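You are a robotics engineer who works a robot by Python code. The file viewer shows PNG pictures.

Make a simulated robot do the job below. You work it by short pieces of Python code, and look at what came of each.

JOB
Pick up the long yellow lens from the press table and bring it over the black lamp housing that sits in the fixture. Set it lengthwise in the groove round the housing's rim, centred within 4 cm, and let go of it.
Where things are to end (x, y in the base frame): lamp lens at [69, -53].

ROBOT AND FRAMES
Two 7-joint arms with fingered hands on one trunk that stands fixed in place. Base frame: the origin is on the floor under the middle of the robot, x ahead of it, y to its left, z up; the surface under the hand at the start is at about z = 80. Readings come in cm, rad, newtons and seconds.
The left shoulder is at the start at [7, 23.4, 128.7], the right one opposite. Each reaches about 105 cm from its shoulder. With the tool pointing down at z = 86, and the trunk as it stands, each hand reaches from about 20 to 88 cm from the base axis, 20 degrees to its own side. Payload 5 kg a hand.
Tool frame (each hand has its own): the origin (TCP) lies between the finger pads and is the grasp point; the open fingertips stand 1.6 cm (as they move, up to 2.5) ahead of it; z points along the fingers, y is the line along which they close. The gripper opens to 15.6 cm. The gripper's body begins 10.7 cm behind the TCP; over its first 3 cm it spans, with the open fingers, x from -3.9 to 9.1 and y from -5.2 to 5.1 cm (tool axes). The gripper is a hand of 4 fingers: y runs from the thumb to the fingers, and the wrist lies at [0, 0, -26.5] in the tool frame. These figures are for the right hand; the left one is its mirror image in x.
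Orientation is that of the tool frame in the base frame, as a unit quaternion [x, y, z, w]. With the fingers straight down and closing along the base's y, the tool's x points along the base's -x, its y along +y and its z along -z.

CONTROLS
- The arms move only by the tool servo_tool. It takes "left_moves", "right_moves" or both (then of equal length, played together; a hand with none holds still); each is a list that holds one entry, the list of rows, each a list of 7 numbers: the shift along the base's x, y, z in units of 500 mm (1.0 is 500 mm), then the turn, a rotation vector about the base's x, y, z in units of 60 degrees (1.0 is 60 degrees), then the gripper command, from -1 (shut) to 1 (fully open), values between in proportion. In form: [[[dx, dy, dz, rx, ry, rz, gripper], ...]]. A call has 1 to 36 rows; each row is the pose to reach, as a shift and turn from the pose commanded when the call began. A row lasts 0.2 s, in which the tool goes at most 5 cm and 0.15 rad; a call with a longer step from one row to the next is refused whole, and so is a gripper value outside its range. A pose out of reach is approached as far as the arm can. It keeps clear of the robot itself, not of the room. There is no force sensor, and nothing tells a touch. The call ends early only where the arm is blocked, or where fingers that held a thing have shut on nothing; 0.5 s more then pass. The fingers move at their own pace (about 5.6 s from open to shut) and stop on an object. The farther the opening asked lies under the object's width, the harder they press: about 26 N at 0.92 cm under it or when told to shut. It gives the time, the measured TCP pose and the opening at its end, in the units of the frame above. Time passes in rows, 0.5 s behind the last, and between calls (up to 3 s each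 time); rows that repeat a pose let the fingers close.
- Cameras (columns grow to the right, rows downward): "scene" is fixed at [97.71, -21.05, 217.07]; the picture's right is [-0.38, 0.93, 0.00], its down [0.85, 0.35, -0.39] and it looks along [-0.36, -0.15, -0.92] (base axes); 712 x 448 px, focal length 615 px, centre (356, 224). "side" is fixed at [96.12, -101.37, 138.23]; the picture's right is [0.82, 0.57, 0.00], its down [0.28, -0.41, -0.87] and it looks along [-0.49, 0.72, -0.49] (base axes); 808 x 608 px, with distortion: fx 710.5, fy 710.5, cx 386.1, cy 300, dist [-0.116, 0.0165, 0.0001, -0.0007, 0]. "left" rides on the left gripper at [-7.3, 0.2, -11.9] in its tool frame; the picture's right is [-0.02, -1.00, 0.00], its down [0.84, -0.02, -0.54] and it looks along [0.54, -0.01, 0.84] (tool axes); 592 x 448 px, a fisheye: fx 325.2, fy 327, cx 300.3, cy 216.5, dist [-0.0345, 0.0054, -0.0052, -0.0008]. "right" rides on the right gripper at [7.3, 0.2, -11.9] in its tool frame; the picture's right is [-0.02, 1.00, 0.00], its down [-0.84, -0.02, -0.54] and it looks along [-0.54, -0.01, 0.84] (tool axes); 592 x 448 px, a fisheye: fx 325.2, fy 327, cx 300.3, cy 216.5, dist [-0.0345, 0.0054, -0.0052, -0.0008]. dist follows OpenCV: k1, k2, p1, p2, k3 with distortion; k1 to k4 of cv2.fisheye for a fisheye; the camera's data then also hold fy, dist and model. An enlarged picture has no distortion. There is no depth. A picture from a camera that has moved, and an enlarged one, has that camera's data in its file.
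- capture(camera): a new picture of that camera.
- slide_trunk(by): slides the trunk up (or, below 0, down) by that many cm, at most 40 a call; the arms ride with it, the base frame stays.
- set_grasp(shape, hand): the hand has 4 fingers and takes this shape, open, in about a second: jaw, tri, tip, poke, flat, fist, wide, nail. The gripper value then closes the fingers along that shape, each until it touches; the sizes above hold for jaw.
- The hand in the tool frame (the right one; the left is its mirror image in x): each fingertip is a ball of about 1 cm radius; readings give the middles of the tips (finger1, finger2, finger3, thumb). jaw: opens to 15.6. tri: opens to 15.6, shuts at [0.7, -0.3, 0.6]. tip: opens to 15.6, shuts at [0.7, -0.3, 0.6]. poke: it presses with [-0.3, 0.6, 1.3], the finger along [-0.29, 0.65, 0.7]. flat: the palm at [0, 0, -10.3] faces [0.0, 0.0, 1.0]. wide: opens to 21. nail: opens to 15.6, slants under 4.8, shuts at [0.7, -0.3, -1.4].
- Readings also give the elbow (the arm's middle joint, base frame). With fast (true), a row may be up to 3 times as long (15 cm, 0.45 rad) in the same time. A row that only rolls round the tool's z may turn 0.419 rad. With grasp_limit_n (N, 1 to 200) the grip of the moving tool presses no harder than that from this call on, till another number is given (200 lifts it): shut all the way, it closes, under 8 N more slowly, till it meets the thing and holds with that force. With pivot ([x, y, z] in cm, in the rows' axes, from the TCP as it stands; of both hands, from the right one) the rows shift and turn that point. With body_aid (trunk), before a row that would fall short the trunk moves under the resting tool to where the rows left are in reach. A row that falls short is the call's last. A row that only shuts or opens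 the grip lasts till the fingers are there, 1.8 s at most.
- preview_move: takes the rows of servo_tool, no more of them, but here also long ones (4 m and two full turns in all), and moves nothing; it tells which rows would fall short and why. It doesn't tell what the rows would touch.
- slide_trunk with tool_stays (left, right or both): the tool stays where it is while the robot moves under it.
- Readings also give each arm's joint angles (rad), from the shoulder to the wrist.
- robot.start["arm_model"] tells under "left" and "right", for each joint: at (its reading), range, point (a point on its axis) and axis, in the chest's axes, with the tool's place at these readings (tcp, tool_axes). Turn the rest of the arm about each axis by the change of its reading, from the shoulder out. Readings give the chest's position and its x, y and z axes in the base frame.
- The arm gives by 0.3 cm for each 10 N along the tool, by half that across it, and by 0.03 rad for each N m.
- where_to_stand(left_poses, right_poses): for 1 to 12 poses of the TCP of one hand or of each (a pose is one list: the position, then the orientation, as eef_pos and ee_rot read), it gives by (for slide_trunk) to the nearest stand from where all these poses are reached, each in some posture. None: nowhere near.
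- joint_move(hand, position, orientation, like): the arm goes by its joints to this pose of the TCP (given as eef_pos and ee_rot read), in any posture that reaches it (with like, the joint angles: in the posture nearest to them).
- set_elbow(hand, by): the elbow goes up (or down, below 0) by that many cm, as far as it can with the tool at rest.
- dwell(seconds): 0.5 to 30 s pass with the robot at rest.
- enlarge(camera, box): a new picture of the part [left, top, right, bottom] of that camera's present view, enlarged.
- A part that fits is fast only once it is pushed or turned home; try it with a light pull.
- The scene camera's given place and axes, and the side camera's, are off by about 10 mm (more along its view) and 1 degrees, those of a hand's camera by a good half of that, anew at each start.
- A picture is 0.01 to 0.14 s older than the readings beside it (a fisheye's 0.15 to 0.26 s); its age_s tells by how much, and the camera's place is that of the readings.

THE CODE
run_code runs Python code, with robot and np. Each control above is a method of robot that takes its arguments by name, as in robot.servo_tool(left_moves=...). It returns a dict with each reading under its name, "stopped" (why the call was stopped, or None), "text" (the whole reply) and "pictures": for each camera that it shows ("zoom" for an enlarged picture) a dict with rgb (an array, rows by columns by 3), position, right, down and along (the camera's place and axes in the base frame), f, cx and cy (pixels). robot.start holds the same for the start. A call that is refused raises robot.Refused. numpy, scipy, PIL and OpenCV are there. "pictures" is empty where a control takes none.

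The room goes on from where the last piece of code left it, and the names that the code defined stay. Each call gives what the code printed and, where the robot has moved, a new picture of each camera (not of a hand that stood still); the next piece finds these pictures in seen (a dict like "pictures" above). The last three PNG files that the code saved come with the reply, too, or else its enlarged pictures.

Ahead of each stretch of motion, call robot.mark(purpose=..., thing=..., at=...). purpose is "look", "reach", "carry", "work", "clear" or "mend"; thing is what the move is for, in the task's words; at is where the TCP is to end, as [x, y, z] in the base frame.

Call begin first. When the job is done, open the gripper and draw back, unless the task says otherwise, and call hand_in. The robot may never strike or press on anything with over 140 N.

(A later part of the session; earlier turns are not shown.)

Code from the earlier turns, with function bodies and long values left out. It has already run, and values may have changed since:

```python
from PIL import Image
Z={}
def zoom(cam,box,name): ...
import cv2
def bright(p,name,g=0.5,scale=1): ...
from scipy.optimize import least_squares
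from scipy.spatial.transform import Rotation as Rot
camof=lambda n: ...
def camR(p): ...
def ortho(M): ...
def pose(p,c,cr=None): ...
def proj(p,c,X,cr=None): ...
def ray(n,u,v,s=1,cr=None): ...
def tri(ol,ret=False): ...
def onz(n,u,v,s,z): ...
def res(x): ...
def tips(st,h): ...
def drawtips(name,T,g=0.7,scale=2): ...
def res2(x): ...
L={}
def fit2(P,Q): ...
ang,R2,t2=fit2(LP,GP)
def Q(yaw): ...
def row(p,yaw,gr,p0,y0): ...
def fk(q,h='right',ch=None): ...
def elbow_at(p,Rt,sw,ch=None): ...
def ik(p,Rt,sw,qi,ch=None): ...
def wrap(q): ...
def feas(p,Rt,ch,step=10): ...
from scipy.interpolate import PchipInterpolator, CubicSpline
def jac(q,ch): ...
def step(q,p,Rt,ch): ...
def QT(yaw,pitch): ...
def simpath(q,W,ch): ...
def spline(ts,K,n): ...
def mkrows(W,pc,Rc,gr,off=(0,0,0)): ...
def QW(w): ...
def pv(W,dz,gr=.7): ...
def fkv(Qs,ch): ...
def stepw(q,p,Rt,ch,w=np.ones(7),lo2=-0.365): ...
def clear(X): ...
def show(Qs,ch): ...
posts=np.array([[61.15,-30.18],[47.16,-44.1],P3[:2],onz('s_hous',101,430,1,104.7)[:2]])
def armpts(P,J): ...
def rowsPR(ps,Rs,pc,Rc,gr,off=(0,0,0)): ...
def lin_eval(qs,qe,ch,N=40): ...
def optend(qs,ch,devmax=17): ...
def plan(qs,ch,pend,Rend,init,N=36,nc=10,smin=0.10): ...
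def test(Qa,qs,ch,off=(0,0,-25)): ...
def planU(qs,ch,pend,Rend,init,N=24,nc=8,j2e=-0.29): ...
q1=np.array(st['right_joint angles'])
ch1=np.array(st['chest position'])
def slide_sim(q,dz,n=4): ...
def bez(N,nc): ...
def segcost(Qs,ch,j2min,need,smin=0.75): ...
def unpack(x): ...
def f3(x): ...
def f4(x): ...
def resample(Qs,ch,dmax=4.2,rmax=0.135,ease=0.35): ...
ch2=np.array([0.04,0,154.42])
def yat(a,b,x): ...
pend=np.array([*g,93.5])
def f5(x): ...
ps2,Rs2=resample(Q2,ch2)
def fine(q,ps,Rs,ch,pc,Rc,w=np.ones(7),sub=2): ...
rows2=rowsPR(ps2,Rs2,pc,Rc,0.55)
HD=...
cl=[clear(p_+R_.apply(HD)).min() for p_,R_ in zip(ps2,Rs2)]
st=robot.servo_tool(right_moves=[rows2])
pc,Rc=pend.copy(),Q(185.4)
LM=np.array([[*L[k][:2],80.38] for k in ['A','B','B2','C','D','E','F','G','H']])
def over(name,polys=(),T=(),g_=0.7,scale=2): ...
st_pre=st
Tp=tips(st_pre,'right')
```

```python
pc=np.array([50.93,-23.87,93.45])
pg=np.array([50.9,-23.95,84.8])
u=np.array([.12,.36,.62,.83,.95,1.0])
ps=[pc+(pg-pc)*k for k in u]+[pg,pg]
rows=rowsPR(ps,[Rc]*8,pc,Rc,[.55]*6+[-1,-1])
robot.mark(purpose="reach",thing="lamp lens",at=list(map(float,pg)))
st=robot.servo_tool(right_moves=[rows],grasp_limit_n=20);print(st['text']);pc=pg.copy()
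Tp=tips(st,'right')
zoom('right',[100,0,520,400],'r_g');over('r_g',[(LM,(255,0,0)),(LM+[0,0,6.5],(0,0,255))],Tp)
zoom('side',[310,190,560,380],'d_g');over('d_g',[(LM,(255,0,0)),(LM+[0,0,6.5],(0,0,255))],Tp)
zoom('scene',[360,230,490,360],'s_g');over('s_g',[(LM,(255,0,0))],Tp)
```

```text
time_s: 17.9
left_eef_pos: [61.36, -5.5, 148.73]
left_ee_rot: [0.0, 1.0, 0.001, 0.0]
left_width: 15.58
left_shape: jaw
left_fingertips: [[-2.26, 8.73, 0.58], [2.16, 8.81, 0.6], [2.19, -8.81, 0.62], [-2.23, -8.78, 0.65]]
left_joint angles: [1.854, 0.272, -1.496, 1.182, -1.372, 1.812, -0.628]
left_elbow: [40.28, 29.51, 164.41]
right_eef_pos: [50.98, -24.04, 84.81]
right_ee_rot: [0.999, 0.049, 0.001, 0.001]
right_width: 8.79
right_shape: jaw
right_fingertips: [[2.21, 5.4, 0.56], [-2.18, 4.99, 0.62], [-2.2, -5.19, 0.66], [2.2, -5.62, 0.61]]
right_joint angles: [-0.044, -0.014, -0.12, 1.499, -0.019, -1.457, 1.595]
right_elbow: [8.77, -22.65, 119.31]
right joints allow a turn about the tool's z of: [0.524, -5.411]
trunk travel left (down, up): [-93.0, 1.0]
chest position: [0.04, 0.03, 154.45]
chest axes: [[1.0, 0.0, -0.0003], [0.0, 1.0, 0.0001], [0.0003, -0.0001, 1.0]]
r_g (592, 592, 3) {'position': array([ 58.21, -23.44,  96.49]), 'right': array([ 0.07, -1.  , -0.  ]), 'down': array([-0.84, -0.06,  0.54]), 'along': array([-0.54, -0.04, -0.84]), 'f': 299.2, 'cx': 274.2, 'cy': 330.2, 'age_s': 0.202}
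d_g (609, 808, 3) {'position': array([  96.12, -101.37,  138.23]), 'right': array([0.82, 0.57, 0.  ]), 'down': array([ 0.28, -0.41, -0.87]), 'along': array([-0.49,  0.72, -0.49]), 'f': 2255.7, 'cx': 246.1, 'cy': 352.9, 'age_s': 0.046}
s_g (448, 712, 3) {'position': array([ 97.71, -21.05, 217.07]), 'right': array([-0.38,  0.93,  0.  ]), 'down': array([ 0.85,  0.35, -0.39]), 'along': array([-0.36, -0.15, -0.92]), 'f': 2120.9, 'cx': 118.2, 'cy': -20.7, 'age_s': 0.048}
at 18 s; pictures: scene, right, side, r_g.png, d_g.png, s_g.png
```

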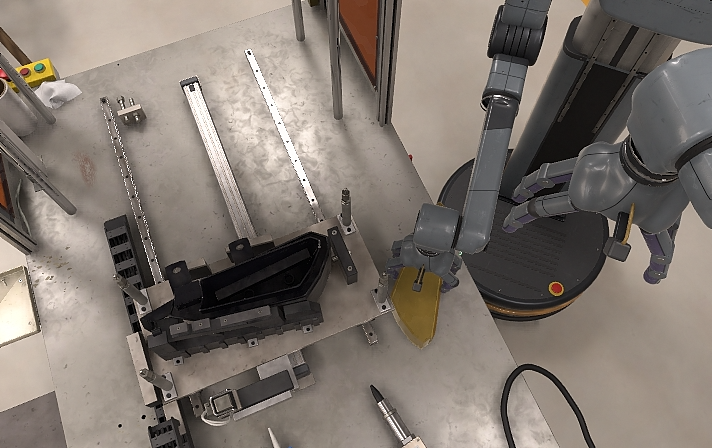

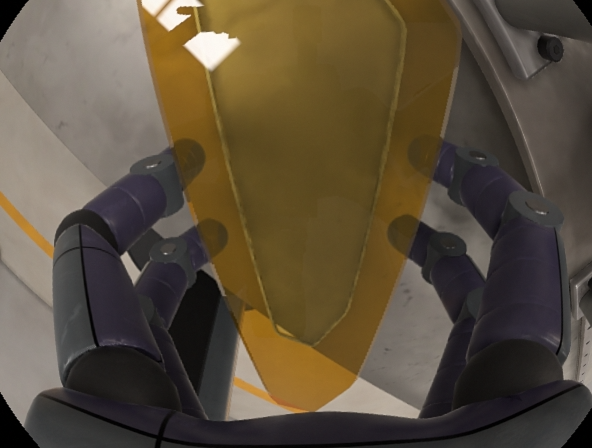

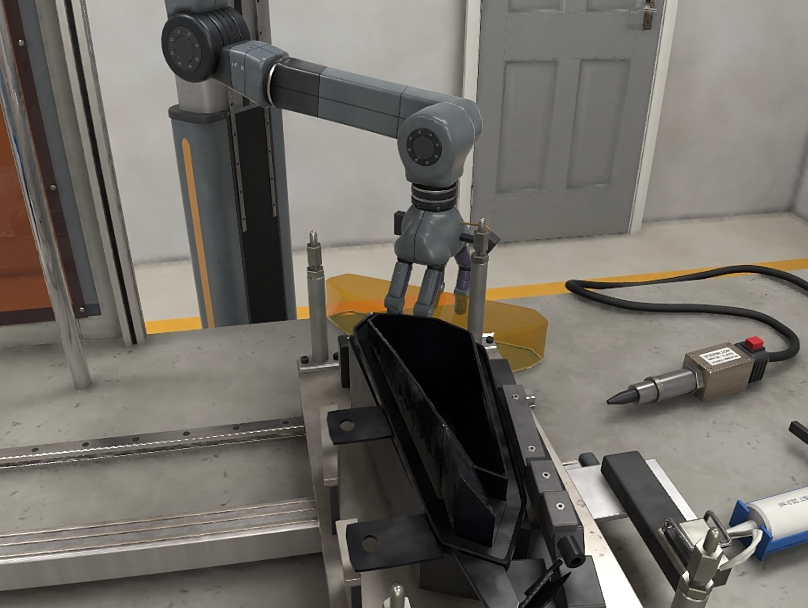

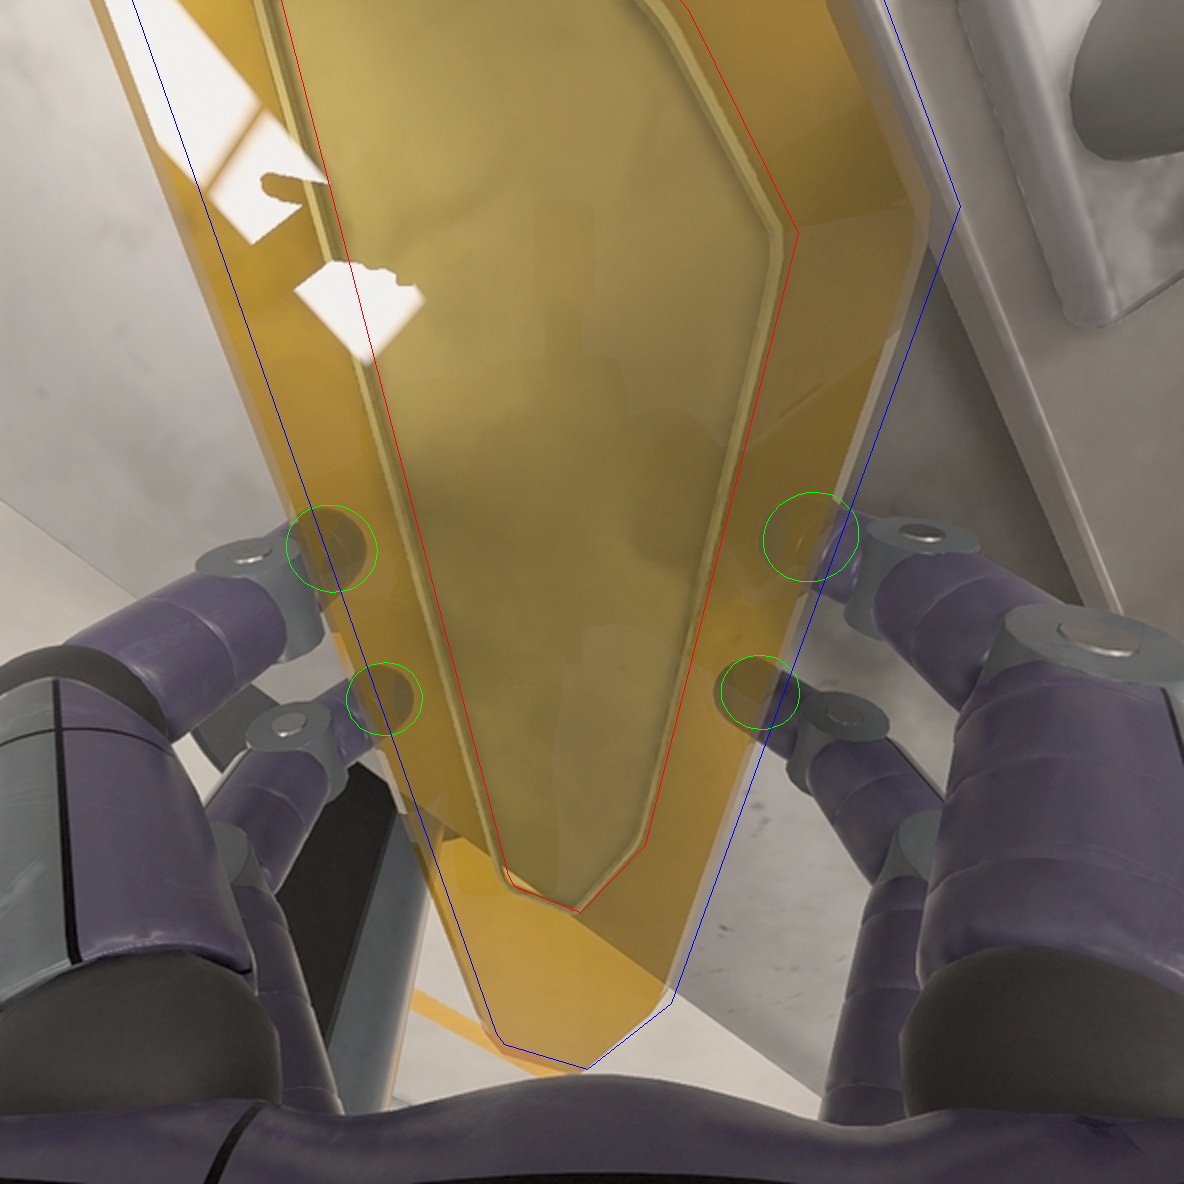

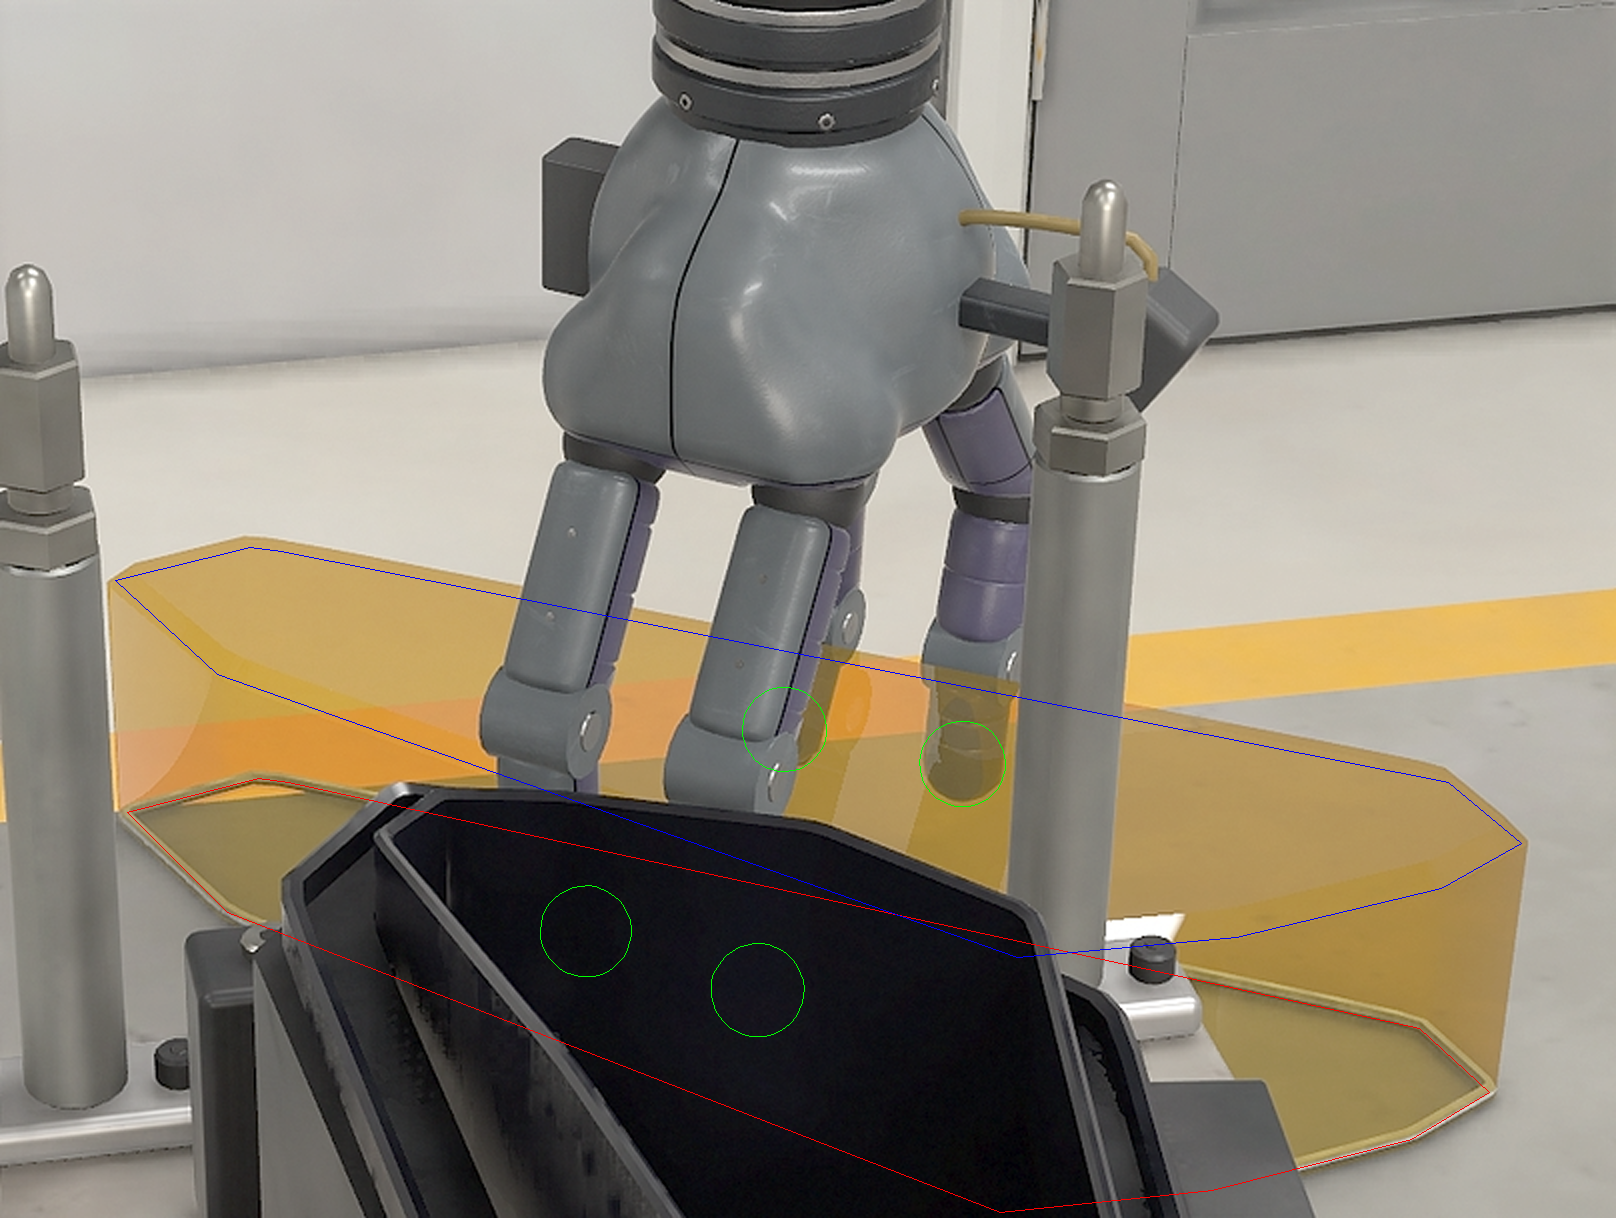

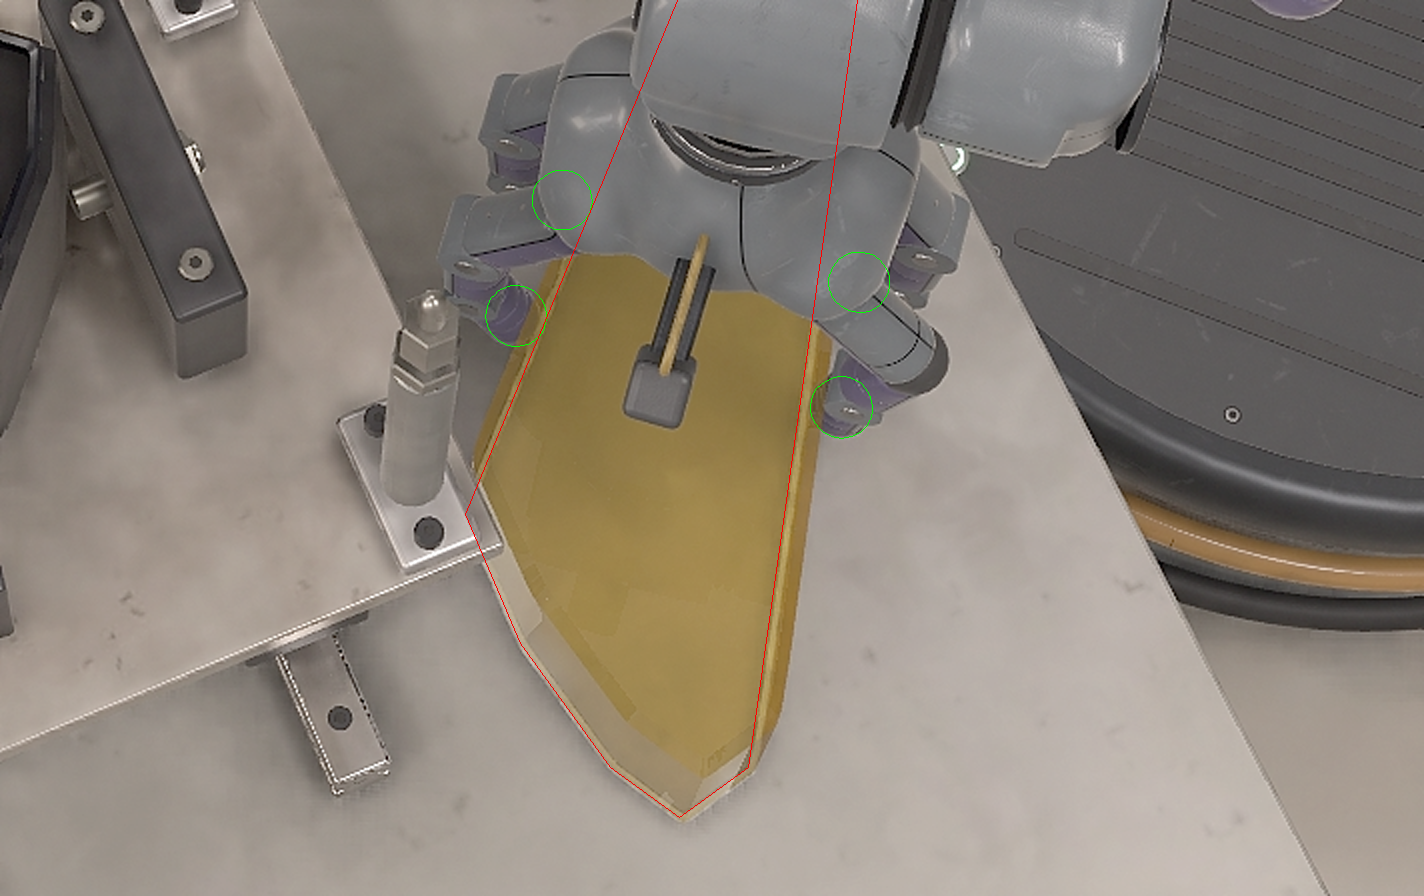

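```python
st_g=st;qgr=np.array(st['right_joint angles'])
# lens as gripped: small shift seen in the pictures
c0=np.array([50.9,-24.06,80.38])
LMg=Rot.from_euler('z',0.35,degrees=True).apply(LM-c0)+c0+[0,0.12,0]
LT_=Rc.inv().apply(LMg-pc)           # rim in the (commanded) tool frame
R3=Rot.from_euler('z',ang);LMgoal=R3.apply(LM)+[*t2,0];LMgoal[:,2]=97.2+0.33
a_,Rr,tt=fit2(LMg[:,:2],LMgoal[:,:2]);gp=Rr@pc[:2]+tt;yawp=185.4+np.degrees(a_);print(gp,yawp)
def dense(P,n=12): return np.vstack([np.linspace(P[i],P[(i+1)%len(P)],n,endpoint=False) for i in range(len(P))])
LD=np.vstack([dense(LT_,30)+[0,0,dz] for dz in (0.33,-3,-6.8)])
def postclear(X):
    d=[]
    for pp in posts:
        r_=np.linalg.norm(X[:,:2]-pp,axis=1)
        d.append(np.minimum(np.hypot(np.maximum(r_-.5,0),np.maximum(X[:,2]-105.2,0)),np.hypot(np.maximum(r_-1.25,0),np.maximum(X[:,2]-103.3,0))).min())
    return np.array(d)
K=[[*pc,185.4],[50.3,-22.9,89,186.5],[50.6,-21.8,96,197],[53,-21.8,104.5,218],[57,-25,111.2,243],[62,-33.5,113.5,269],[67,-45,113.2,294],[gp[0]-.3,gp[1]+1,111.2,yawp-2],[*gp,109.3,yawp]]
ts=[0,1,2,3,4,5,6,7,7.6]
fK=PchipInterpolator(ts,np.array(K));s=np.linspace(0,ts[-1],600);Wd=fK(s)
c=np.r_[0,np.cumsum(np.maximum(np.linalg.norm(np.diff(Wd[:,:3],axis=0),axis=1)/3.0,np.abs(np.diff(Wd[:,3]))/6.5))]
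n=int(np.ceil(c[-1]+3));v=np.ones(n);v[[0,-1]]=.25;v[[1,-2]]=.5;v[[2,-3]]=.8
Wc=fK(np.interp(np.cumsum(v)/v.sum()*c[-1],c,s))
ps3=[w[:3] for w in Wc];Rs3=[Q(w[3]) for w in Wc]
lg=fine(qgr,ps3,Rs3,ch2,pc,Rc)
for w,q_,p_,R_ in zip(Wc,lg,ps3,Rs3): print(w.round(1),q_,fkv(q_,ch2)[2][0,3].round(0),postclear(p_+R_.apply(LD))[:2].round(1))
rows3=rowsPR(ps3,Rs3,pc,Rc,-1);print(len(rows3),robot.preview_move(right_moves=[rows3])['text'])
```

```text
[ 70.27 -54.39] 312.25430466725504
[ 50.7 -23.7  85.5 185.5] [-0.05 -0.02 -0.12  1.53 -0.03 -1.48  1.6 ] [  8. -22. 119.] [ 1.5 14.7]
[ 50.4 -23.4  86.9 185.8] [-0.07 -0.02 -0.13  1.57 -0.03 -1.51  1.6 ] [  8. -22. 119.] [ 1.9 15.1]
[ 50.3 -22.9  89.2 186.6] [-0.08 -0.03 -0.14  1.64 -0.04 -1.57  1.59] [  8. -22. 119.] [ 2.5 15.6]
[ 50.4 -22.2  92.1 190.2] [-0.08 -0.02 -0.15  1.71 -0.04 -1.64  1.54] [  7. -22. 119.] [ 3.3 15.9]
[ 50.5 -21.8  95.1 195.3] [-0.07 -0.01 -0.18  1.78 -0.02 -1.71  1.48] [  8. -22. 119.] [ 4.4 15.8]
[ 50.9 -21.8  98.  201.2] [-0.05  0.01 -0.19  1.83  0.   -1.78  1.39] [  8. -23. 119.] [ 5.2 14.9]
[ 51.6 -21.8 100.8 207.6] [-0.02  0.04 -0.21  1.87  0.04 -1.84  1.31] [ 10. -24. 119.] [ 5.7 13.4]
[ 52.5 -21.8 103.2 214.1] [ 0.02  0.07 -0.22  1.89  0.07 -1.89  1.22] [ 11. -25. 119.] [ 5.8 11.8]
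[ 53.3 -21.9 105.3 220.5] [ 0.06  0.09 -0.24  1.9   0.11 -1.94  1.13] [ 12. -26. 120.] [ 5.6 10.4]
[ 54.3 -22.4 107.4 227. ] [ 0.11  0.12 -0.24  1.91  0.16 -1.98  1.04] [ 14. -27. 120.] [4.7 8.4]
[ 55.4 -23.3 109.3 233.5] [ 0.16  0.21 -0.27  1.92  0.27 -2.01  0.99] [ 16. -30. 121.] [3.5 5.7]
[ 56.5 -24.4 110.7 239.9] [ 0.21  0.32 -0.3   1.92  0.4  -2.01  0.95] [ 17. -33. 122.] [2.4 4.2]
[ 57.6 -25.7 111.7 246.4] [ 0.25  0.36 -0.3   1.9   0.45 -2.01  0.84] [ 18. -35. 123.] [1.8 4.4]
[ 58.8 -27.6 112.4 252.9] [ 0.29  0.4  -0.3   1.87  0.5  -2.    0.72] [ 19. -36. 124.] [2.6 5.5]
[ 60.1 -29.8 113.1 259.3] [ 0.32  0.45 -0.29  1.84  0.56 -1.99  0.59] [ 20. -38. 125.] [4.2 7.7]
[ 61.4 -32.3 113.4 265.8] [ 0.36  0.49 -0.28  1.79  0.6  -1.97  0.45] [ 21. -39. 126.] [ 5.1 10.4]
[ 62.6 -34.8 113.5 272.3] [ 0.39  0.54 -0.29  1.73  0.65 -1.94  0.31] [ 22. -41. 127.] [ 4.7 12.4]
[ 63.9 -37.5 113.5 278.5] [ 0.43  0.58 -0.29  1.67  0.68 -1.9   0.17] [ 22. -42. 129.] [ 4.6 13.4]
[ 65.1 -40.2 113.4 284.3] [ 0.47  0.62 -0.31  1.59  0.72 -1.87  0.03] [ 23. -43. 130.] [ 4.4 13.6]
[ 66.2 -43.  113.3 290. ] [ 0.51  0.65 -0.32  1.52  0.74 -1.84 -0.12] [ 24. -44. 131.] [ 3.3 13.1]
[ 67.3 -45.8 113.1 295.6] [ 0.56  0.67 -0.34  1.43  0.77 -1.8  -0.27] [ 25. -44. 132.] [ 4.1 11.8]
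[ 68.3 -48.6 112.8 301. ] [ 0.61  0.69 -0.37  1.33  0.79 -1.76 -0.41] [ 26. -45. 133.] [6.7 9.9]
[ 69.3 -51.3 112.1 306.3] [ 0.67  0.7  -0.41  1.22  0.8  -1.72 -0.57] [ 27. -45. 135.] [9.7 9. ]
[ 70.  -53.4 111.2 310.2] [ 0.72  0.7  -0.44  1.13  0.81 -1.68 -0.69] [ 28. -45. 135.] [11.9  8.7]
[ 70.2 -54.2 110.  312. ] [ 0.74  0.69 -0.46  1.07  0.81 -1.64 -0.74] [ 28. -45. 136.] [12.7  8.4]
[ 70.3 -54.4 109.3 312.3] [ 0.74  0.69 -0.46  1.05  0.81 -1.63 -0.76] [ 28. -44. 136.] [12.8  8.3]
26 every row is in reach
right fingertips at the last pose, as now bent (base frame): [[72.8, -49.2, 108.7], [75.4, -52.8, 108.7], [67.9, -59.6, 108.7], [64.6, -56.7, 108.7]]
at 18 s; pictures: scene, side
```

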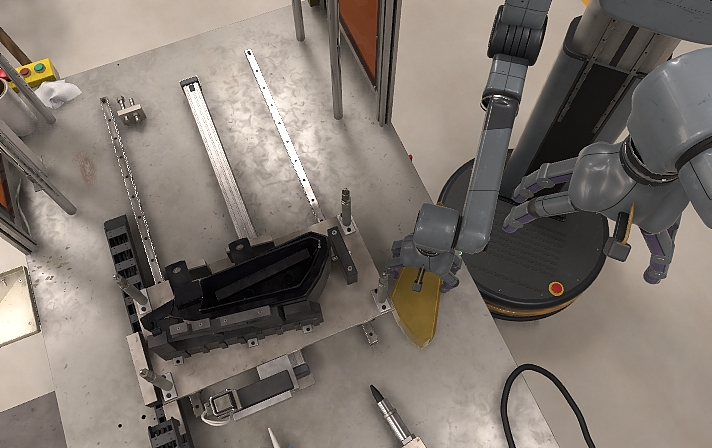

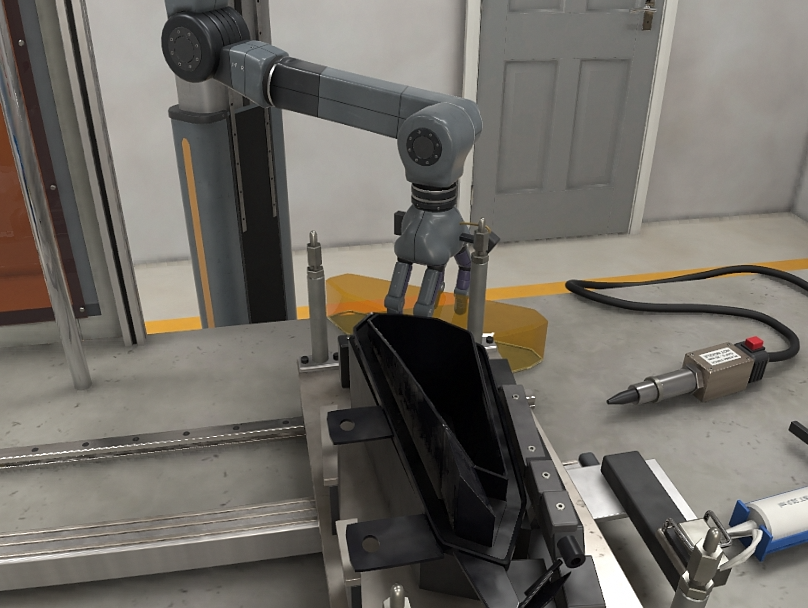

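```python
FP=np.array([[15.7,-47.4],[13.9,-45.5]])
s3,B3=bez(28,8)
LS=np.vstack([dense(LT_,16)+[0,0,0.33]])
def pclr(X):
    r_=np.linalg.norm(X[:,:,None,:2]-posts[None,None,:2],axis=-1);z=X[:,:,None,2]
    return np.hypot(np.maximum(r_-1.1,0),np.maximum(z-105.2,0)).min(1)
pe=np.array([*gp,109.3]);qs_,_=stepw(qgr,pc,Rc,ch2)
def f6(x):
    Qs=B3@np.vstack([qs_,x.reshape(-1,7)]);t,R,P,J=fkv(Qs,ch2);dq=np.diff(Qs,axis=0);Qm=(Qs[1:]+Qs[:-1])/2
    nl=np.linalg.svd(fkv(Qm,ch2)[3])[2][:,-1];nl=nl*(nl*dq).sum(1)[:,None]
    dr=Rot.from_matrix(R[1:]@R[:-1].transpose(0,2,1)).as_rotvec();dt=np.diff(t,axis=0)
    X=t[:,None]+np.einsum('nij,kj->nki',R,LS);E=P[:,3]
    de=np.linalg.norm(E[:,None,:2]-FP,axis=-1).min(1)
    wt=np.interp(s3,[0,.12,.3,.75,.95,1],[60,40,6,6,25,60])
    need=np.interp(s3,[0,.05,.2,1],[1,1.5,3.2,3.2])
    # the underside's plane must be over the first post while it passes under the lens
    rel=np.einsum('nji,nj->ni',R,np.r_[posts[0],105.2]-t);under=np.clip((7-np.abs(rel[:,1]))/2,0,1)*np.clip((19-np.abs(rel[:,0]))/2,0,1)
    away=((t[1:4,:2]-pc[:2])@[-.707,.707])
    return np.r_[dt.ravel()/3,dr.ravel()/0.1,nl.ravel()/0.002,np.diff(dt,axis=0).ravel()/0.7,np.diff(dr,axis=0).ravel()/0.03,
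      (R[:,:2,2]*wt[:,None]).ravel(),8*np.maximum(need[:,None]-pclr(X),0).ravel(),8*(s3>.25)*under*np.maximum(8-rel[:,2],0),
      3*np.maximum(15.5-de,0),100*np.maximum(np.abs(Qs[:,5])-1.95,0),10*np.maximum(np.array([.4,.8,1.1])-away,0),
      (t[-1]-pe)*30,Rot.from_matrix(R[-1]@Q(yawp).as_matrix().T).as_rotvec()*1500,5*np.maximum(104.4-X[-8:,:,2].min(1),0)]
ini=np.vstack([qs_,lg]);x0=np.linalg.lstsq(B3,PchipInterpolator(np.linspace(0,1,len(ini)),ini)(s3),rcond=None)[0][1:].ravel()
so=least_squares(f6,x0,max_nfev=300);print(so.cost)
Q3=B3@np.vstack([qs_,so.x.reshape(-1,7)])
ps3,Rs3=resample(Q3,ch2,3.0,0.115);ps3[-1]=pe;Rs3[-1]=Q(yawp)
lg3=fine(qgr,ps3,Rs3,ch2,pc,Rc)
for q_,p_,R_ in zip(lg3,ps3,Rs3):
    E=fkv(q_,ch2)[2][0,3];X=p_+R_.apply(LD)
    print(p_.round(1),np.degrees((R_*Rc.inv()).as_rotvec()).round(0),'tilt',np.degrees(R_.as_matrix()[:2,2]).round(0),q_[[1,5]],E.round(0),np.linalg.norm(E[:2]-FP,axis=1).min().round(1),postclear(X)[:2].round(1),X[:,2].min().round(1))
rows3=rowsPR(ps3,Rs3,pc,Rc,-1);print(len(rows3),robot.preview_move(right_moves=[rows3])['text'])
```

```text
29.53796396189702
[ 51.5 -23.   85.3] [-0.  0.  0.] tilt [-0. -0.] [-0.02 -1.47] [  9. -22. 119.] 23.9 [ 1.7 15.4] 80.5
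[ 52.6 -21.3  86.1] [-0.  0.  1.] tilt [-0. -0.] [-0.04 -1.49] [ 10. -21. 119.] 24.4 [ 3.4 17.1] 81.4
[ 54.3 -19.1  87.4] [ 0. -0.  2.] tilt [0. 0.] [-0.06 -1.51] [ 12. -21. 120.] 25.0 [ 5.7 19.1] 82.6
[ 56.2 -17.2  88.6] [-0. -0.  4.] tilt [0. 0.] [-0.08 -1.53] [ 14. -20. 120.] 25.6 [ 7.6 20.7] 83.9
[ 58.4 -15.7  90. ] [-0. -0.  5.] tilt [ 0. -0.] [-0.09 -1.55] [ 16. -19. 121.] 26.2 [ 9.  21.8] 85.2
[ 60.8 -14.6  91.3] [-0.  0.  7.] tilt [-0. -0.] [-0.1  -1.57] [ 18. -19. 121.] 26.9 [ 9.8 22.5] 86.5
[ 63.4 -13.9  92.8] [-1.  0.  9.] tilt [-0. -1.] [-0.11 -1.58] [ 21. -19. 122.] 27.7 [10.1 23.2] 87.9
[ 65.9 -13.5  94.3] [-1.  0. 11.] tilt [-0. -1.] [-0.11 -1.59] [ 23. -19. 124.] 28.6 [ 9.8 23.8] 89.4
[ 68.4 -13.4  95.9] [-1.  0. 13.] tilt [-0. -1.] [-0.11 -1.59] [ 26. -19. 125.] 29.6 [ 9.  23.9] 91.0
[ 70.9 -13.6  97.5] [-1. -0. 16.] tilt [ 0. -1.] [-0.11 -1.58] [ 28. -19. 127.] 30.5 [ 7.7 23.7] 92.6
[ 73.4 -14.1  99.2] [-1. -0. 20.] tilt [ 0. -1.] [-0.1  -1.58] [ 31. -19. 129.] 31.5 [ 6.6 23.4] 94.3
[ 75.6 -15.1 100.9] [-1. -0. 24.] tilt [ 1. -1.] [-0.09 -1.56] [ 33. -19. 131.] 32.3 [ 4.8 23. ] 96.0
[ 77.6 -16.6 102.6] [-1. -0. 30.] tilt [ 1. -1.] [-0.07 -1.55] [ 35. -20. 133.] 33.0 [ 2.9 22.6] 97.6
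[ 79.2 -18.6 104.1] [-1. -0. 36.] tilt [ 0. -1.] [-0.05 -1.54] [ 36. -21. 135.] 33.5 [ 4.1 22.5] 99.1
[ 80.3 -21.  105.4] [-1.  0. 43.] tilt [ 0. -1.] [-0.02 -1.53] [ 37. -22. 137.] 33.6 [ 5.8 22.8] 100.5
[ 81.  -23.5 106.6] [-1.  1. 49.] tilt [-0. -1.] [ 0.01 -1.53] [ 38. -23. 138.] 33.5 [ 8.6 23.5] 101.6
[ 81.3 -26.1 107.5] [-0.  1. 56.] tilt [-1. -0.] [ 0.04 -1.53] [ 39. -24. 139.] 33.2 [11.5 23.9] 102.6
[ 81.4 -28.8 108.3] [ 0.  1. 62.] tilt [-1. -0.] [ 0.08 -1.53] [ 39. -25. 140.] 32.5 [13.5 24.9] 103.4
[ 81.3 -31.4 108.8] [ 1.  1. 69.] tilt [-1.  0.] [ 0.11 -1.54] [ 39. -26. 140.] 31.7 [14.4 26.2] 103.9
[ 81.  -34.  109.2] [ 1.  1. 75.] tilt [-1.  0.] [ 0.15 -1.55] [ 39. -27. 140.] 30.7 [14.4 27.7] 104.3
[ 80.5 -36.6 109.4] [ 1.  1. 82.] tilt [-1.  0.] [ 0.19 -1.56] [ 39. -29. 140.] 29.4 [13.3 28.1] 104.5
[ 79.8 -39.1 109.4] [ 1.  0. 89.] tilt [-1.  0.] [ 0.24 -1.58] [ 38. -30. 139.] 28.0 [11.2 27.4] 104.6
[ 78.8 -41.7 109.4] [ 1.  0. 95.] tilt [-1.  0.] [ 0.28 -1.6 ] [ 37. -32. 138.] 26.3 [ 8.2 25.4] 104.6
[ 77.6 -44.4 109.4] [  0.   0. 102.] tilt [-0.  0.] [ 0.33 -1.62] [ 36. -34. 137.] 24.3 [ 6.2 22.2] 104.6
[ 76.  -46.9 109.3] [  0.   0. 108.] tilt [-0.  0.] [ 0.39 -1.64] [ 35. -36. 136.] 22.2 [ 5.  18.2] 104.5
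[ 74.3 -49.4 109.4] [  0.   0. 114.] tilt [-0.  0.] [ 0.44 -1.66] [ 33. -37. 135.] 20.0 [ 6.5 14.5] 104.5
[ 72.5 -51.8 109.4] [  0.  -0. 120.] tilt [-0.  0.] [ 0.49 -1.68] [ 31. -39. 134.] 17.7 [ 9.2 11.4] 104.5
[ 71.1 -53.5 109.3] [  0.  -0. 124.] tilt [-0.  0.] [ 0.53 -1.69] [ 30. -40. 134.] 15.9 [11.6  9.4] 104.5
[ 70.3 -54.4 109.3] [  0.   0. 127.] tilt [ 0. -0.] [ 0.55 -1.69] [ 29. -41. 134.] 14.9 [12.8  8.3] 104.6
29 every row is in reach
right fingertips at the last pose, as now bent (base frame): [[72.8, -49.2, 108.7], [75.4, -52.8, 108.7], [67.9, -59.6, 108.7], [64.6, -56.7, 108.7]]
at 18 s; pictures: scene, side
```

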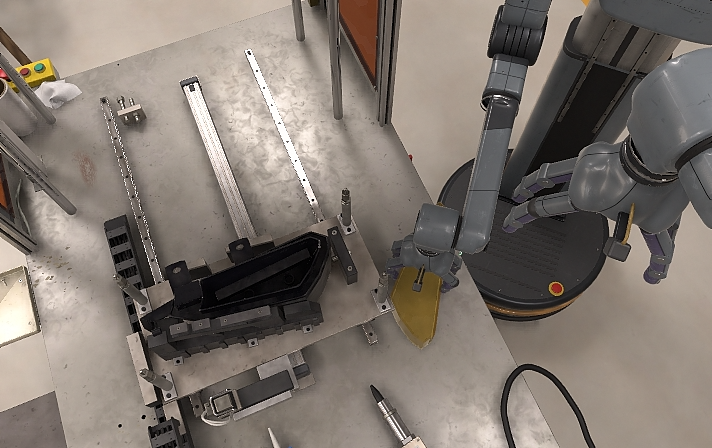

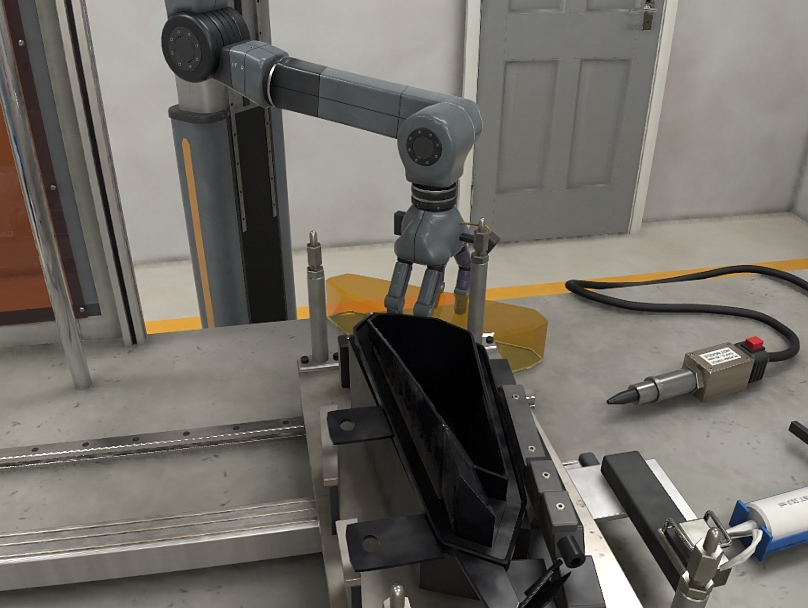

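```python
def f7(x):
    Qs=B3@np.vstack([qs_,x.reshape(-1,7)]);t,R,P,J=fkv(Qs,ch2);dq=np.diff(Qs,axis=0);Qm=(Qs[1:]+Qs[:-1])/2
    nl=np.linalg.svd(fkv(Qm,ch2)[3])[2][:,-1];nl=nl*(nl*dq).sum(1)[:,None]
    dr=Rot.from_matrix(R[1:]@R[:-1].transpose(0,2,1)).as_rotvec();dt=np.diff(t,axis=0)
    X=t[:,None]+np.einsum('nij,kj->nki',R,LS);E=P[:,3]
    de=np.linalg.norm(E[:,None,:2]-FP,axis=-1).min(1)
    wt=np.interp(s3,[0,.1,.25,.8,.97,1],[60,30,5,5,15,40])
    need=np.interp(s3,[0,.05,.2,1],[1,1.5,3.4,3.4])
    rel=np.einsum('nji,nj->ni',R,np.r_[posts[0],105.2]-t);under=np.clip((7-np.abs(rel[:,1]))/2,0,1)*np.clip((19-np.abs(rel[:,0]))/2,0,1)
    away=((t[1:4,:2]-pc[:2])@[-.707,.707])
    return np.r_[dt.ravel()/2,dr.ravel()/0.1,nl.ravel()/0.002,np.diff(dt,axis=0).ravel()/0.7,np.diff(dr,axis=0).ravel()/0.03,
      (R[:,:2,2]*wt[:,None]).ravel(),8*np.maximum(need[:,None]-pclr(X),0).ravel(),8*(s3>.25)*under*np.maximum(8.2-rel[:,2],0),
      3*np.maximum(15.3-de,0),100*np.maximum(np.abs(Qs[:,5])-1.93,0),10*np.maximum(np.array([.4,.8,1.1])-away,0),
      2*np.maximum(t[:,0]-71,0),2*np.maximum(np.linalg.norm(t[1:7,:2]-pc[:2],axis=1)-0.45*(t[1:7,2]-pc[2]),0),
      (t[-1]-pe)*30,Rot.from_matrix(R[-1]@Q(yawp).as_matrix().T).as_rotvec()*1500,5*np.maximum(np.array([106.5,106.5,106.5,106.5,106.3,106,105.3,104.4])-X[-8:,:,2].min(1),0)]
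K=[[*pc,185.4,0],[50.8,-22.6,90,186.5,0],[52,-20.8,97,194,2],[55.5,-20.8,105,210,6],[60,-24,112,235,8],[65,-33.5,115,265,8],[68.5,-45,114,293,5],[gp[0]-.2,gp[1]+1,111.2,yawp-2,1],[*gp,109.3,yawp,0]]
Wi=PchipInterpolator(ts,np.array(K))(np.linspace(0,ts[-1],29))[1:]
ini=np.vstack([qs_,fine(qs_,[w[:3] for w in Wi],[QW(w) for w in Wi],ch2,pc,Rc)])
so=least_squares(f7,np.linalg.lstsq(B3,ini,rcond=None)[0][1:].ravel(),max_nfev=300,x_scale=0.02);print(so.cost)
Q3=B3@np.vstack([qs_,so.x.reshape(-1,7)])
ps3,Rs3=resample(Q3,ch2,2.8,0.11);ps3[-1]=pe;Rs3[-1]=Q(yawp)
lg3=fine(qgr,ps3,Rs3,ch2,pc,Rc)
for q_,p_,R_ in zip(lg3,ps3,Rs3):
    E=fkv(q_,ch2)[2][0,3];X=p_+R_.apply(LD)
    print(p_.round(1),np.degrees((R_*Rc.inv()).as_rotvec()).round(0),'tilt',np.degrees(R_.as_matrix()[:2,2]).round(0),q_[[1,5]],E.round(0),np.linalg.norm(E[:2]-FP,axis=1).min().round(1),postclear(X)[:2].round(1),postclear(p_+R_.apply(HD*[1,.85,1]))[0].round(1),X[:,2].min().round(1))
rows3=rowsPR(ps3,Rs3,pc,Rc,-1);print(len(rows3),robot.preview_move(right_moves=[rows3])['text'])
```

```text
51.484884588235325
[ 51.  -23.5  85.8] [-0.  0.  1.] tilt [-0. -0.] [-0.02 -1.49] [  9. -22. 119.] 23.7 [ 1.5 14.9] 4.6 81.0
[ 51.3 -22.7  87.7] [-0.  0.  4.] tilt [-0. -0.] [-0.02 -1.53] [  9. -22. 119.] 23.8 [ 2.4 15.4] 4.1 82.9
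[ 51.7 -21.7  90.2] [-0. -0.  7.] tilt [ 0. -0.] [-0.02 -1.59] [  9. -22. 119.] 23.8 [ 3.8 16. ] 3.9 85.5
[ 52.1 -20.8  92.8] [-0.  0. 11.] tilt [-0. -0.] [-0.01 -1.65] [  9. -22. 119.] 23.8 [ 5.2 16.4] 4.0 88.0
[ 52.4 -20.   95.4] [-1.  0. 14.] tilt [-0. -1.] [-0.01 -1.71] [ 10. -22. 119.] 23.6 [ 6.2 16.5] 4.4 90.5
[ 52.8 -19.4  98.1] [-2. -0. 17.] tilt [ 0. -2.] [-0.01 -1.77] [ 10. -22. 119.] 23.4 [ 7.  16.2] 4.9 93.1
[ 53.2 -19.  100.8] [-3. -1. 20.] tilt [ 1. -3.] [ 0.   -1.82] [ 11. -23. 119.] 23.1 [ 7.3 15.7] 5.3 95.7
[ 53.8 -18.9 103.5] [-4. -2. 23.] tilt [ 3. -3.] [ 0.01 -1.86] [ 11. -23. 119.] 22.7 [ 7.3 15.1] 5.1 98.3
[ 54.5 -19.1 106.1] [-5. -4. 27.] tilt [ 4. -4.] [ 0.03 -1.89] [ 12. -23. 119.] 22.1 [ 6.8 14.1] 5.0 100.6
[ 55.4 -19.7 108.6] [-5. -5. 30.] tilt [ 6. -4.] [ 0.05 -1.91] [ 13. -24. 120.] 21.3 [ 5.9 12.8] 5.0 102.8
[ 56.7 -20.7 110.8] [-6. -7. 35.] tilt [ 8. -3.] [ 0.08 -1.93] [ 14. -25. 120.] 20.1 [ 5.  10.7] 5.4 104.6
[ 58.4 -22.2 112.4] [-6. -8. 40.] tilt [ 9. -3.] [ 0.12 -1.93] [ 15. -27. 120.] 18.9 [3.6 8.3] 6.4 106.1
[ 60.2 -24.1 113.3] [-6. -8. 46.] tilt [10. -2.] [ 0.16 -1.93] [ 17. -28. 121.] 17.7 [3.6 6.8] 7.6 107.0
[ 61.9 -26.1 113.7] [-5. -8. 51.] tilt [ 9. -1.] [ 0.2  -1.93] [ 19. -30. 122.] 16.7 [4.8 7.2] 9.2 107.6
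[ 63.6 -28.4 113.9] [-4. -7. 56.] tilt [ 8. -0.] [ 0.24 -1.93] [ 21. -31. 123.] 16.0 [3.7 8.3] 7.8 108.0
[ 65.  -30.7 113.9] [-3. -6. 61.] tilt [6. 0.] [ 0.28 -1.93] [ 22. -32. 124.] 15.5 [ 3.5 10. ] 6.9 108.2
[ 66.3 -33.1 113.8] [-2. -5. 66.] tilt [5. 1.] [ 0.32 -1.92] [ 24. -34. 125.] 15.3 [ 3.8 12.3] 6.6 108.2
[ 67.5 -35.6 113.7] [-0. -4. 71.] tilt [3. 2.] [ 0.36 -1.91] [ 25. -35. 127.] 15.3 [ 4.4 14.7] 6.8 108.2
[ 68.4 -38.2 113.6] [ 1. -3. 77.] tilt [1. 3.] [ 0.4 -1.9] [ 26. -37. 128.] 15.2 [ 4.8 16.5] 7.5 108.0
[ 69.2 -40.7 113.4] [ 2. -2. 83.] tilt [0. 3.] [ 0.44 -1.88] [ 27. -38. 130.] 15.2 [ 4.6 17.5] 9.3 107.8
[ 69.9 -43.1 113.1] [ 3. -1. 89.] tilt [-1.  3.] [ 0.47 -1.86] [ 28. -39. 131.] 15.3 [ 4.1 17.7] 11.5 107.5
[ 70.4 -45.2 112.7] [ 3. -1. 95.] tilt [-2.  2.] [ 0.5  -1.83] [ 29. -40. 132.] 15.4 [ 3.8 17. ] 13.9 107.2
[ 70.8 -47.2 112.2] [  3.  -0. 101.] tilt [-2.  2.] [ 0.53 -1.81] [ 30. -40. 133.] 15.6 [ 3.9 15.6] 16.3 106.8
[ 71.  -49.1 111.7] [  3.   0. 108.] tilt [-2.  1.] [ 0.55 -1.77] [ 30. -41. 134.] 15.6 [ 5.8 13.5] 18.6 106.3
[ 71.1 -50.9 111.1] [  3.   0. 114.] tilt [-2.  1.] [ 0.57 -1.74] [ 30. -41. 135.] 15.5 [ 8.  11.6] 19.9 105.8
[ 70.9 -52.6 110.3] [  2.   0. 120.] tilt [-1.  1.] [ 0.6 -1.7] [ 30. -42. 135.] 15.0 [10.2 10.1] 20.0 105.2
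[ 70.6 -53.8 109.7] [  1.   0. 124.] tilt [-1.  0.] [ 0.62 -1.67] [ 29. -43. 135.] 14.2 [12.   8.9] 20.0 104.8
[ 70.3 -54.4 109.3] [  0.   0. 127.] tilt [ 0. -0.] [ 0.63 -1.66] [ 29. -43. 135.] 13.5 [12.8  8.3] 19.9 104.6
28 every row is in reach
right fingertips at the last pose, as now bent (base frame): [[72.8, -49.2, 108.7], [75.4, -52.8, 108.7], [67.9, -59.6, 108.7], [64.6, -56.7, 108.7]]
at 18 s; pictures: scene, side
```

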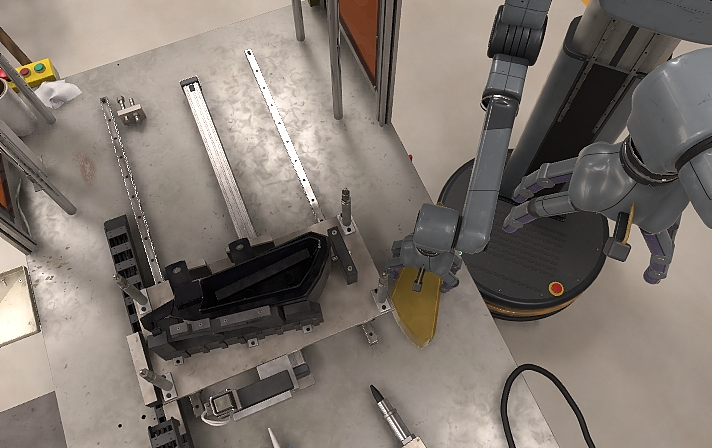

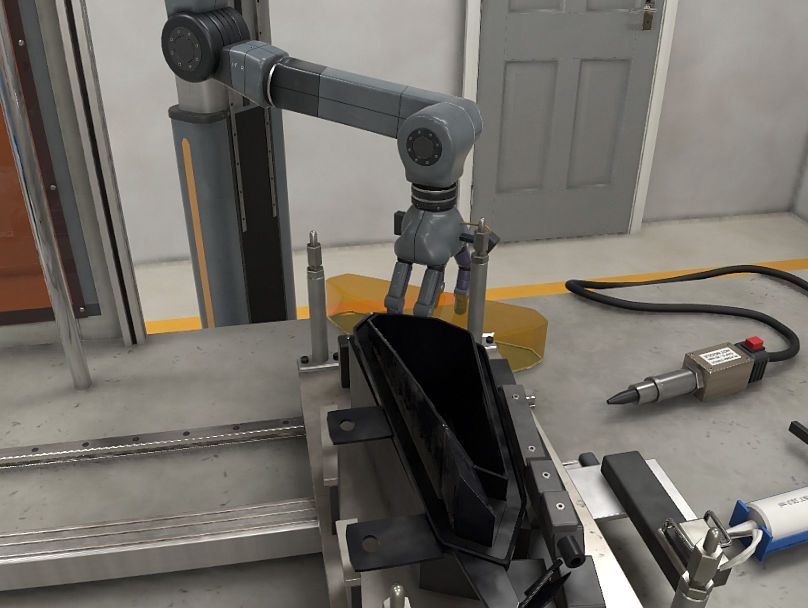

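```python
robot.mark(purpose="carry",thing="lamp lens",at=[float(gp[0]),float(gp[1]),101.95])
st=robot.servo_tool(right_moves=[rows3]);print(st['text'],st['stopped'])
pc,Rc=pe.copy(),Q(yawp)
Lnow=pc+Rc.apply(LT_)
zoom('right',[100,0,520,400],'r_o');over('r_o',[(Lnow,(255,0,0)),(LMgoal,(0,255,0))],g_=0.5)
zoom('side',[290,150,600,590],'d_o');over('d_o',[(Lnow,(255,0,0)),(LMgoal,(0,255,0))],g_=0.5)
zoom('scene',[120,180,360,340],'s_o');over('s_o',[(Lnow,(255,0,0)),(LMgoal,(0,255,0))],g_=0.5)
```

```text
time_s: 24.1
left_eef_pos: [61.37, -5.51, 148.72]
left_ee_rot: [0.0, 1.0, 0.001, 0.0]
left_width: 15.58
left_shape: jaw
left_fingertips: [[-2.26, 8.73, 0.58], [2.16, 8.81, 0.6], [2.19, -8.81, 0.62], [-2.23, -8.78, 0.65]]
left_joint angles: [1.854, 0.272, -1.496, 1.182, -1.372, 1.812, -0.628]
left_elbow: [40.28, 29.74, 164.87]
right_eef_pos: [70.19, -54.54, 109.31]
right_ee_rot: [0.406, 0.914, 0.0, 0.001]
right_width: 8.79
right_shape: jaw
right_fingertips: [[2.21, 5.4, 0.56], [-2.18, 4.99, 0.62], [-2.2, -5.19, 0.66], [2.2, -5.62, 0.61]]
right_joint angles: [0.717, 0.635, -0.363, 1.04, 0.712, -1.655, -0.791]
right_elbow: [28.52, -43.33, 134.75]
right joints allow a turn about the tool's z of: [4.189, -2.269]
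trunk travel left (down, up): [-93.0, 1.0]
chest position: [0.05, 0.01, 154.48]
chest axes: [[1.0, 0.0, -0.0003], [0.0, 1.0, 0.0002], [0.0003, -0.0002, 1.0]] None
r_o (592, 592, 3) {'position': array([ 65.4 , -48.93, 120.99]), 'right': array([ 0.76,  0.65, -0.  ]), 'down': array([ 0.55, -0.63,  0.55]), 'along': array([ 0.36, -0.41, -0.84]), 'f': 299.2, 'cx': 274.2, 'cy': 330.2, 'age_s': 0.21}
d_o (609, 808, 3) {'position': array([  96.12, -101.37,  138.23]), 'right': array([0.82, 0.57, 0.  ]), 'down': array([ 0.28, -0.41, -0.87]), 'along': array([-0.49,  0.72, -0.49]), 'f': 958.1, 'cx': 321.2, 'cy': 205.6, 'age_s': 0.054}
s_o (448, 712, 3) {'position': array([ 97.71, -21.05, 217.07]), 'right': array([-0.38,  0.93,  0.  ]), 'down': array([ 0.85,  0.35, -0.39]), 'along': array([-0.36, -0.15, -0.92]), 'f': 1723.2, 'cx': 680.8, 'cy': 123.2, 'age_s': 0.023}
at 24 s; pictures: scene, right, side, r_o.png, d_o.png, s_o.png
```

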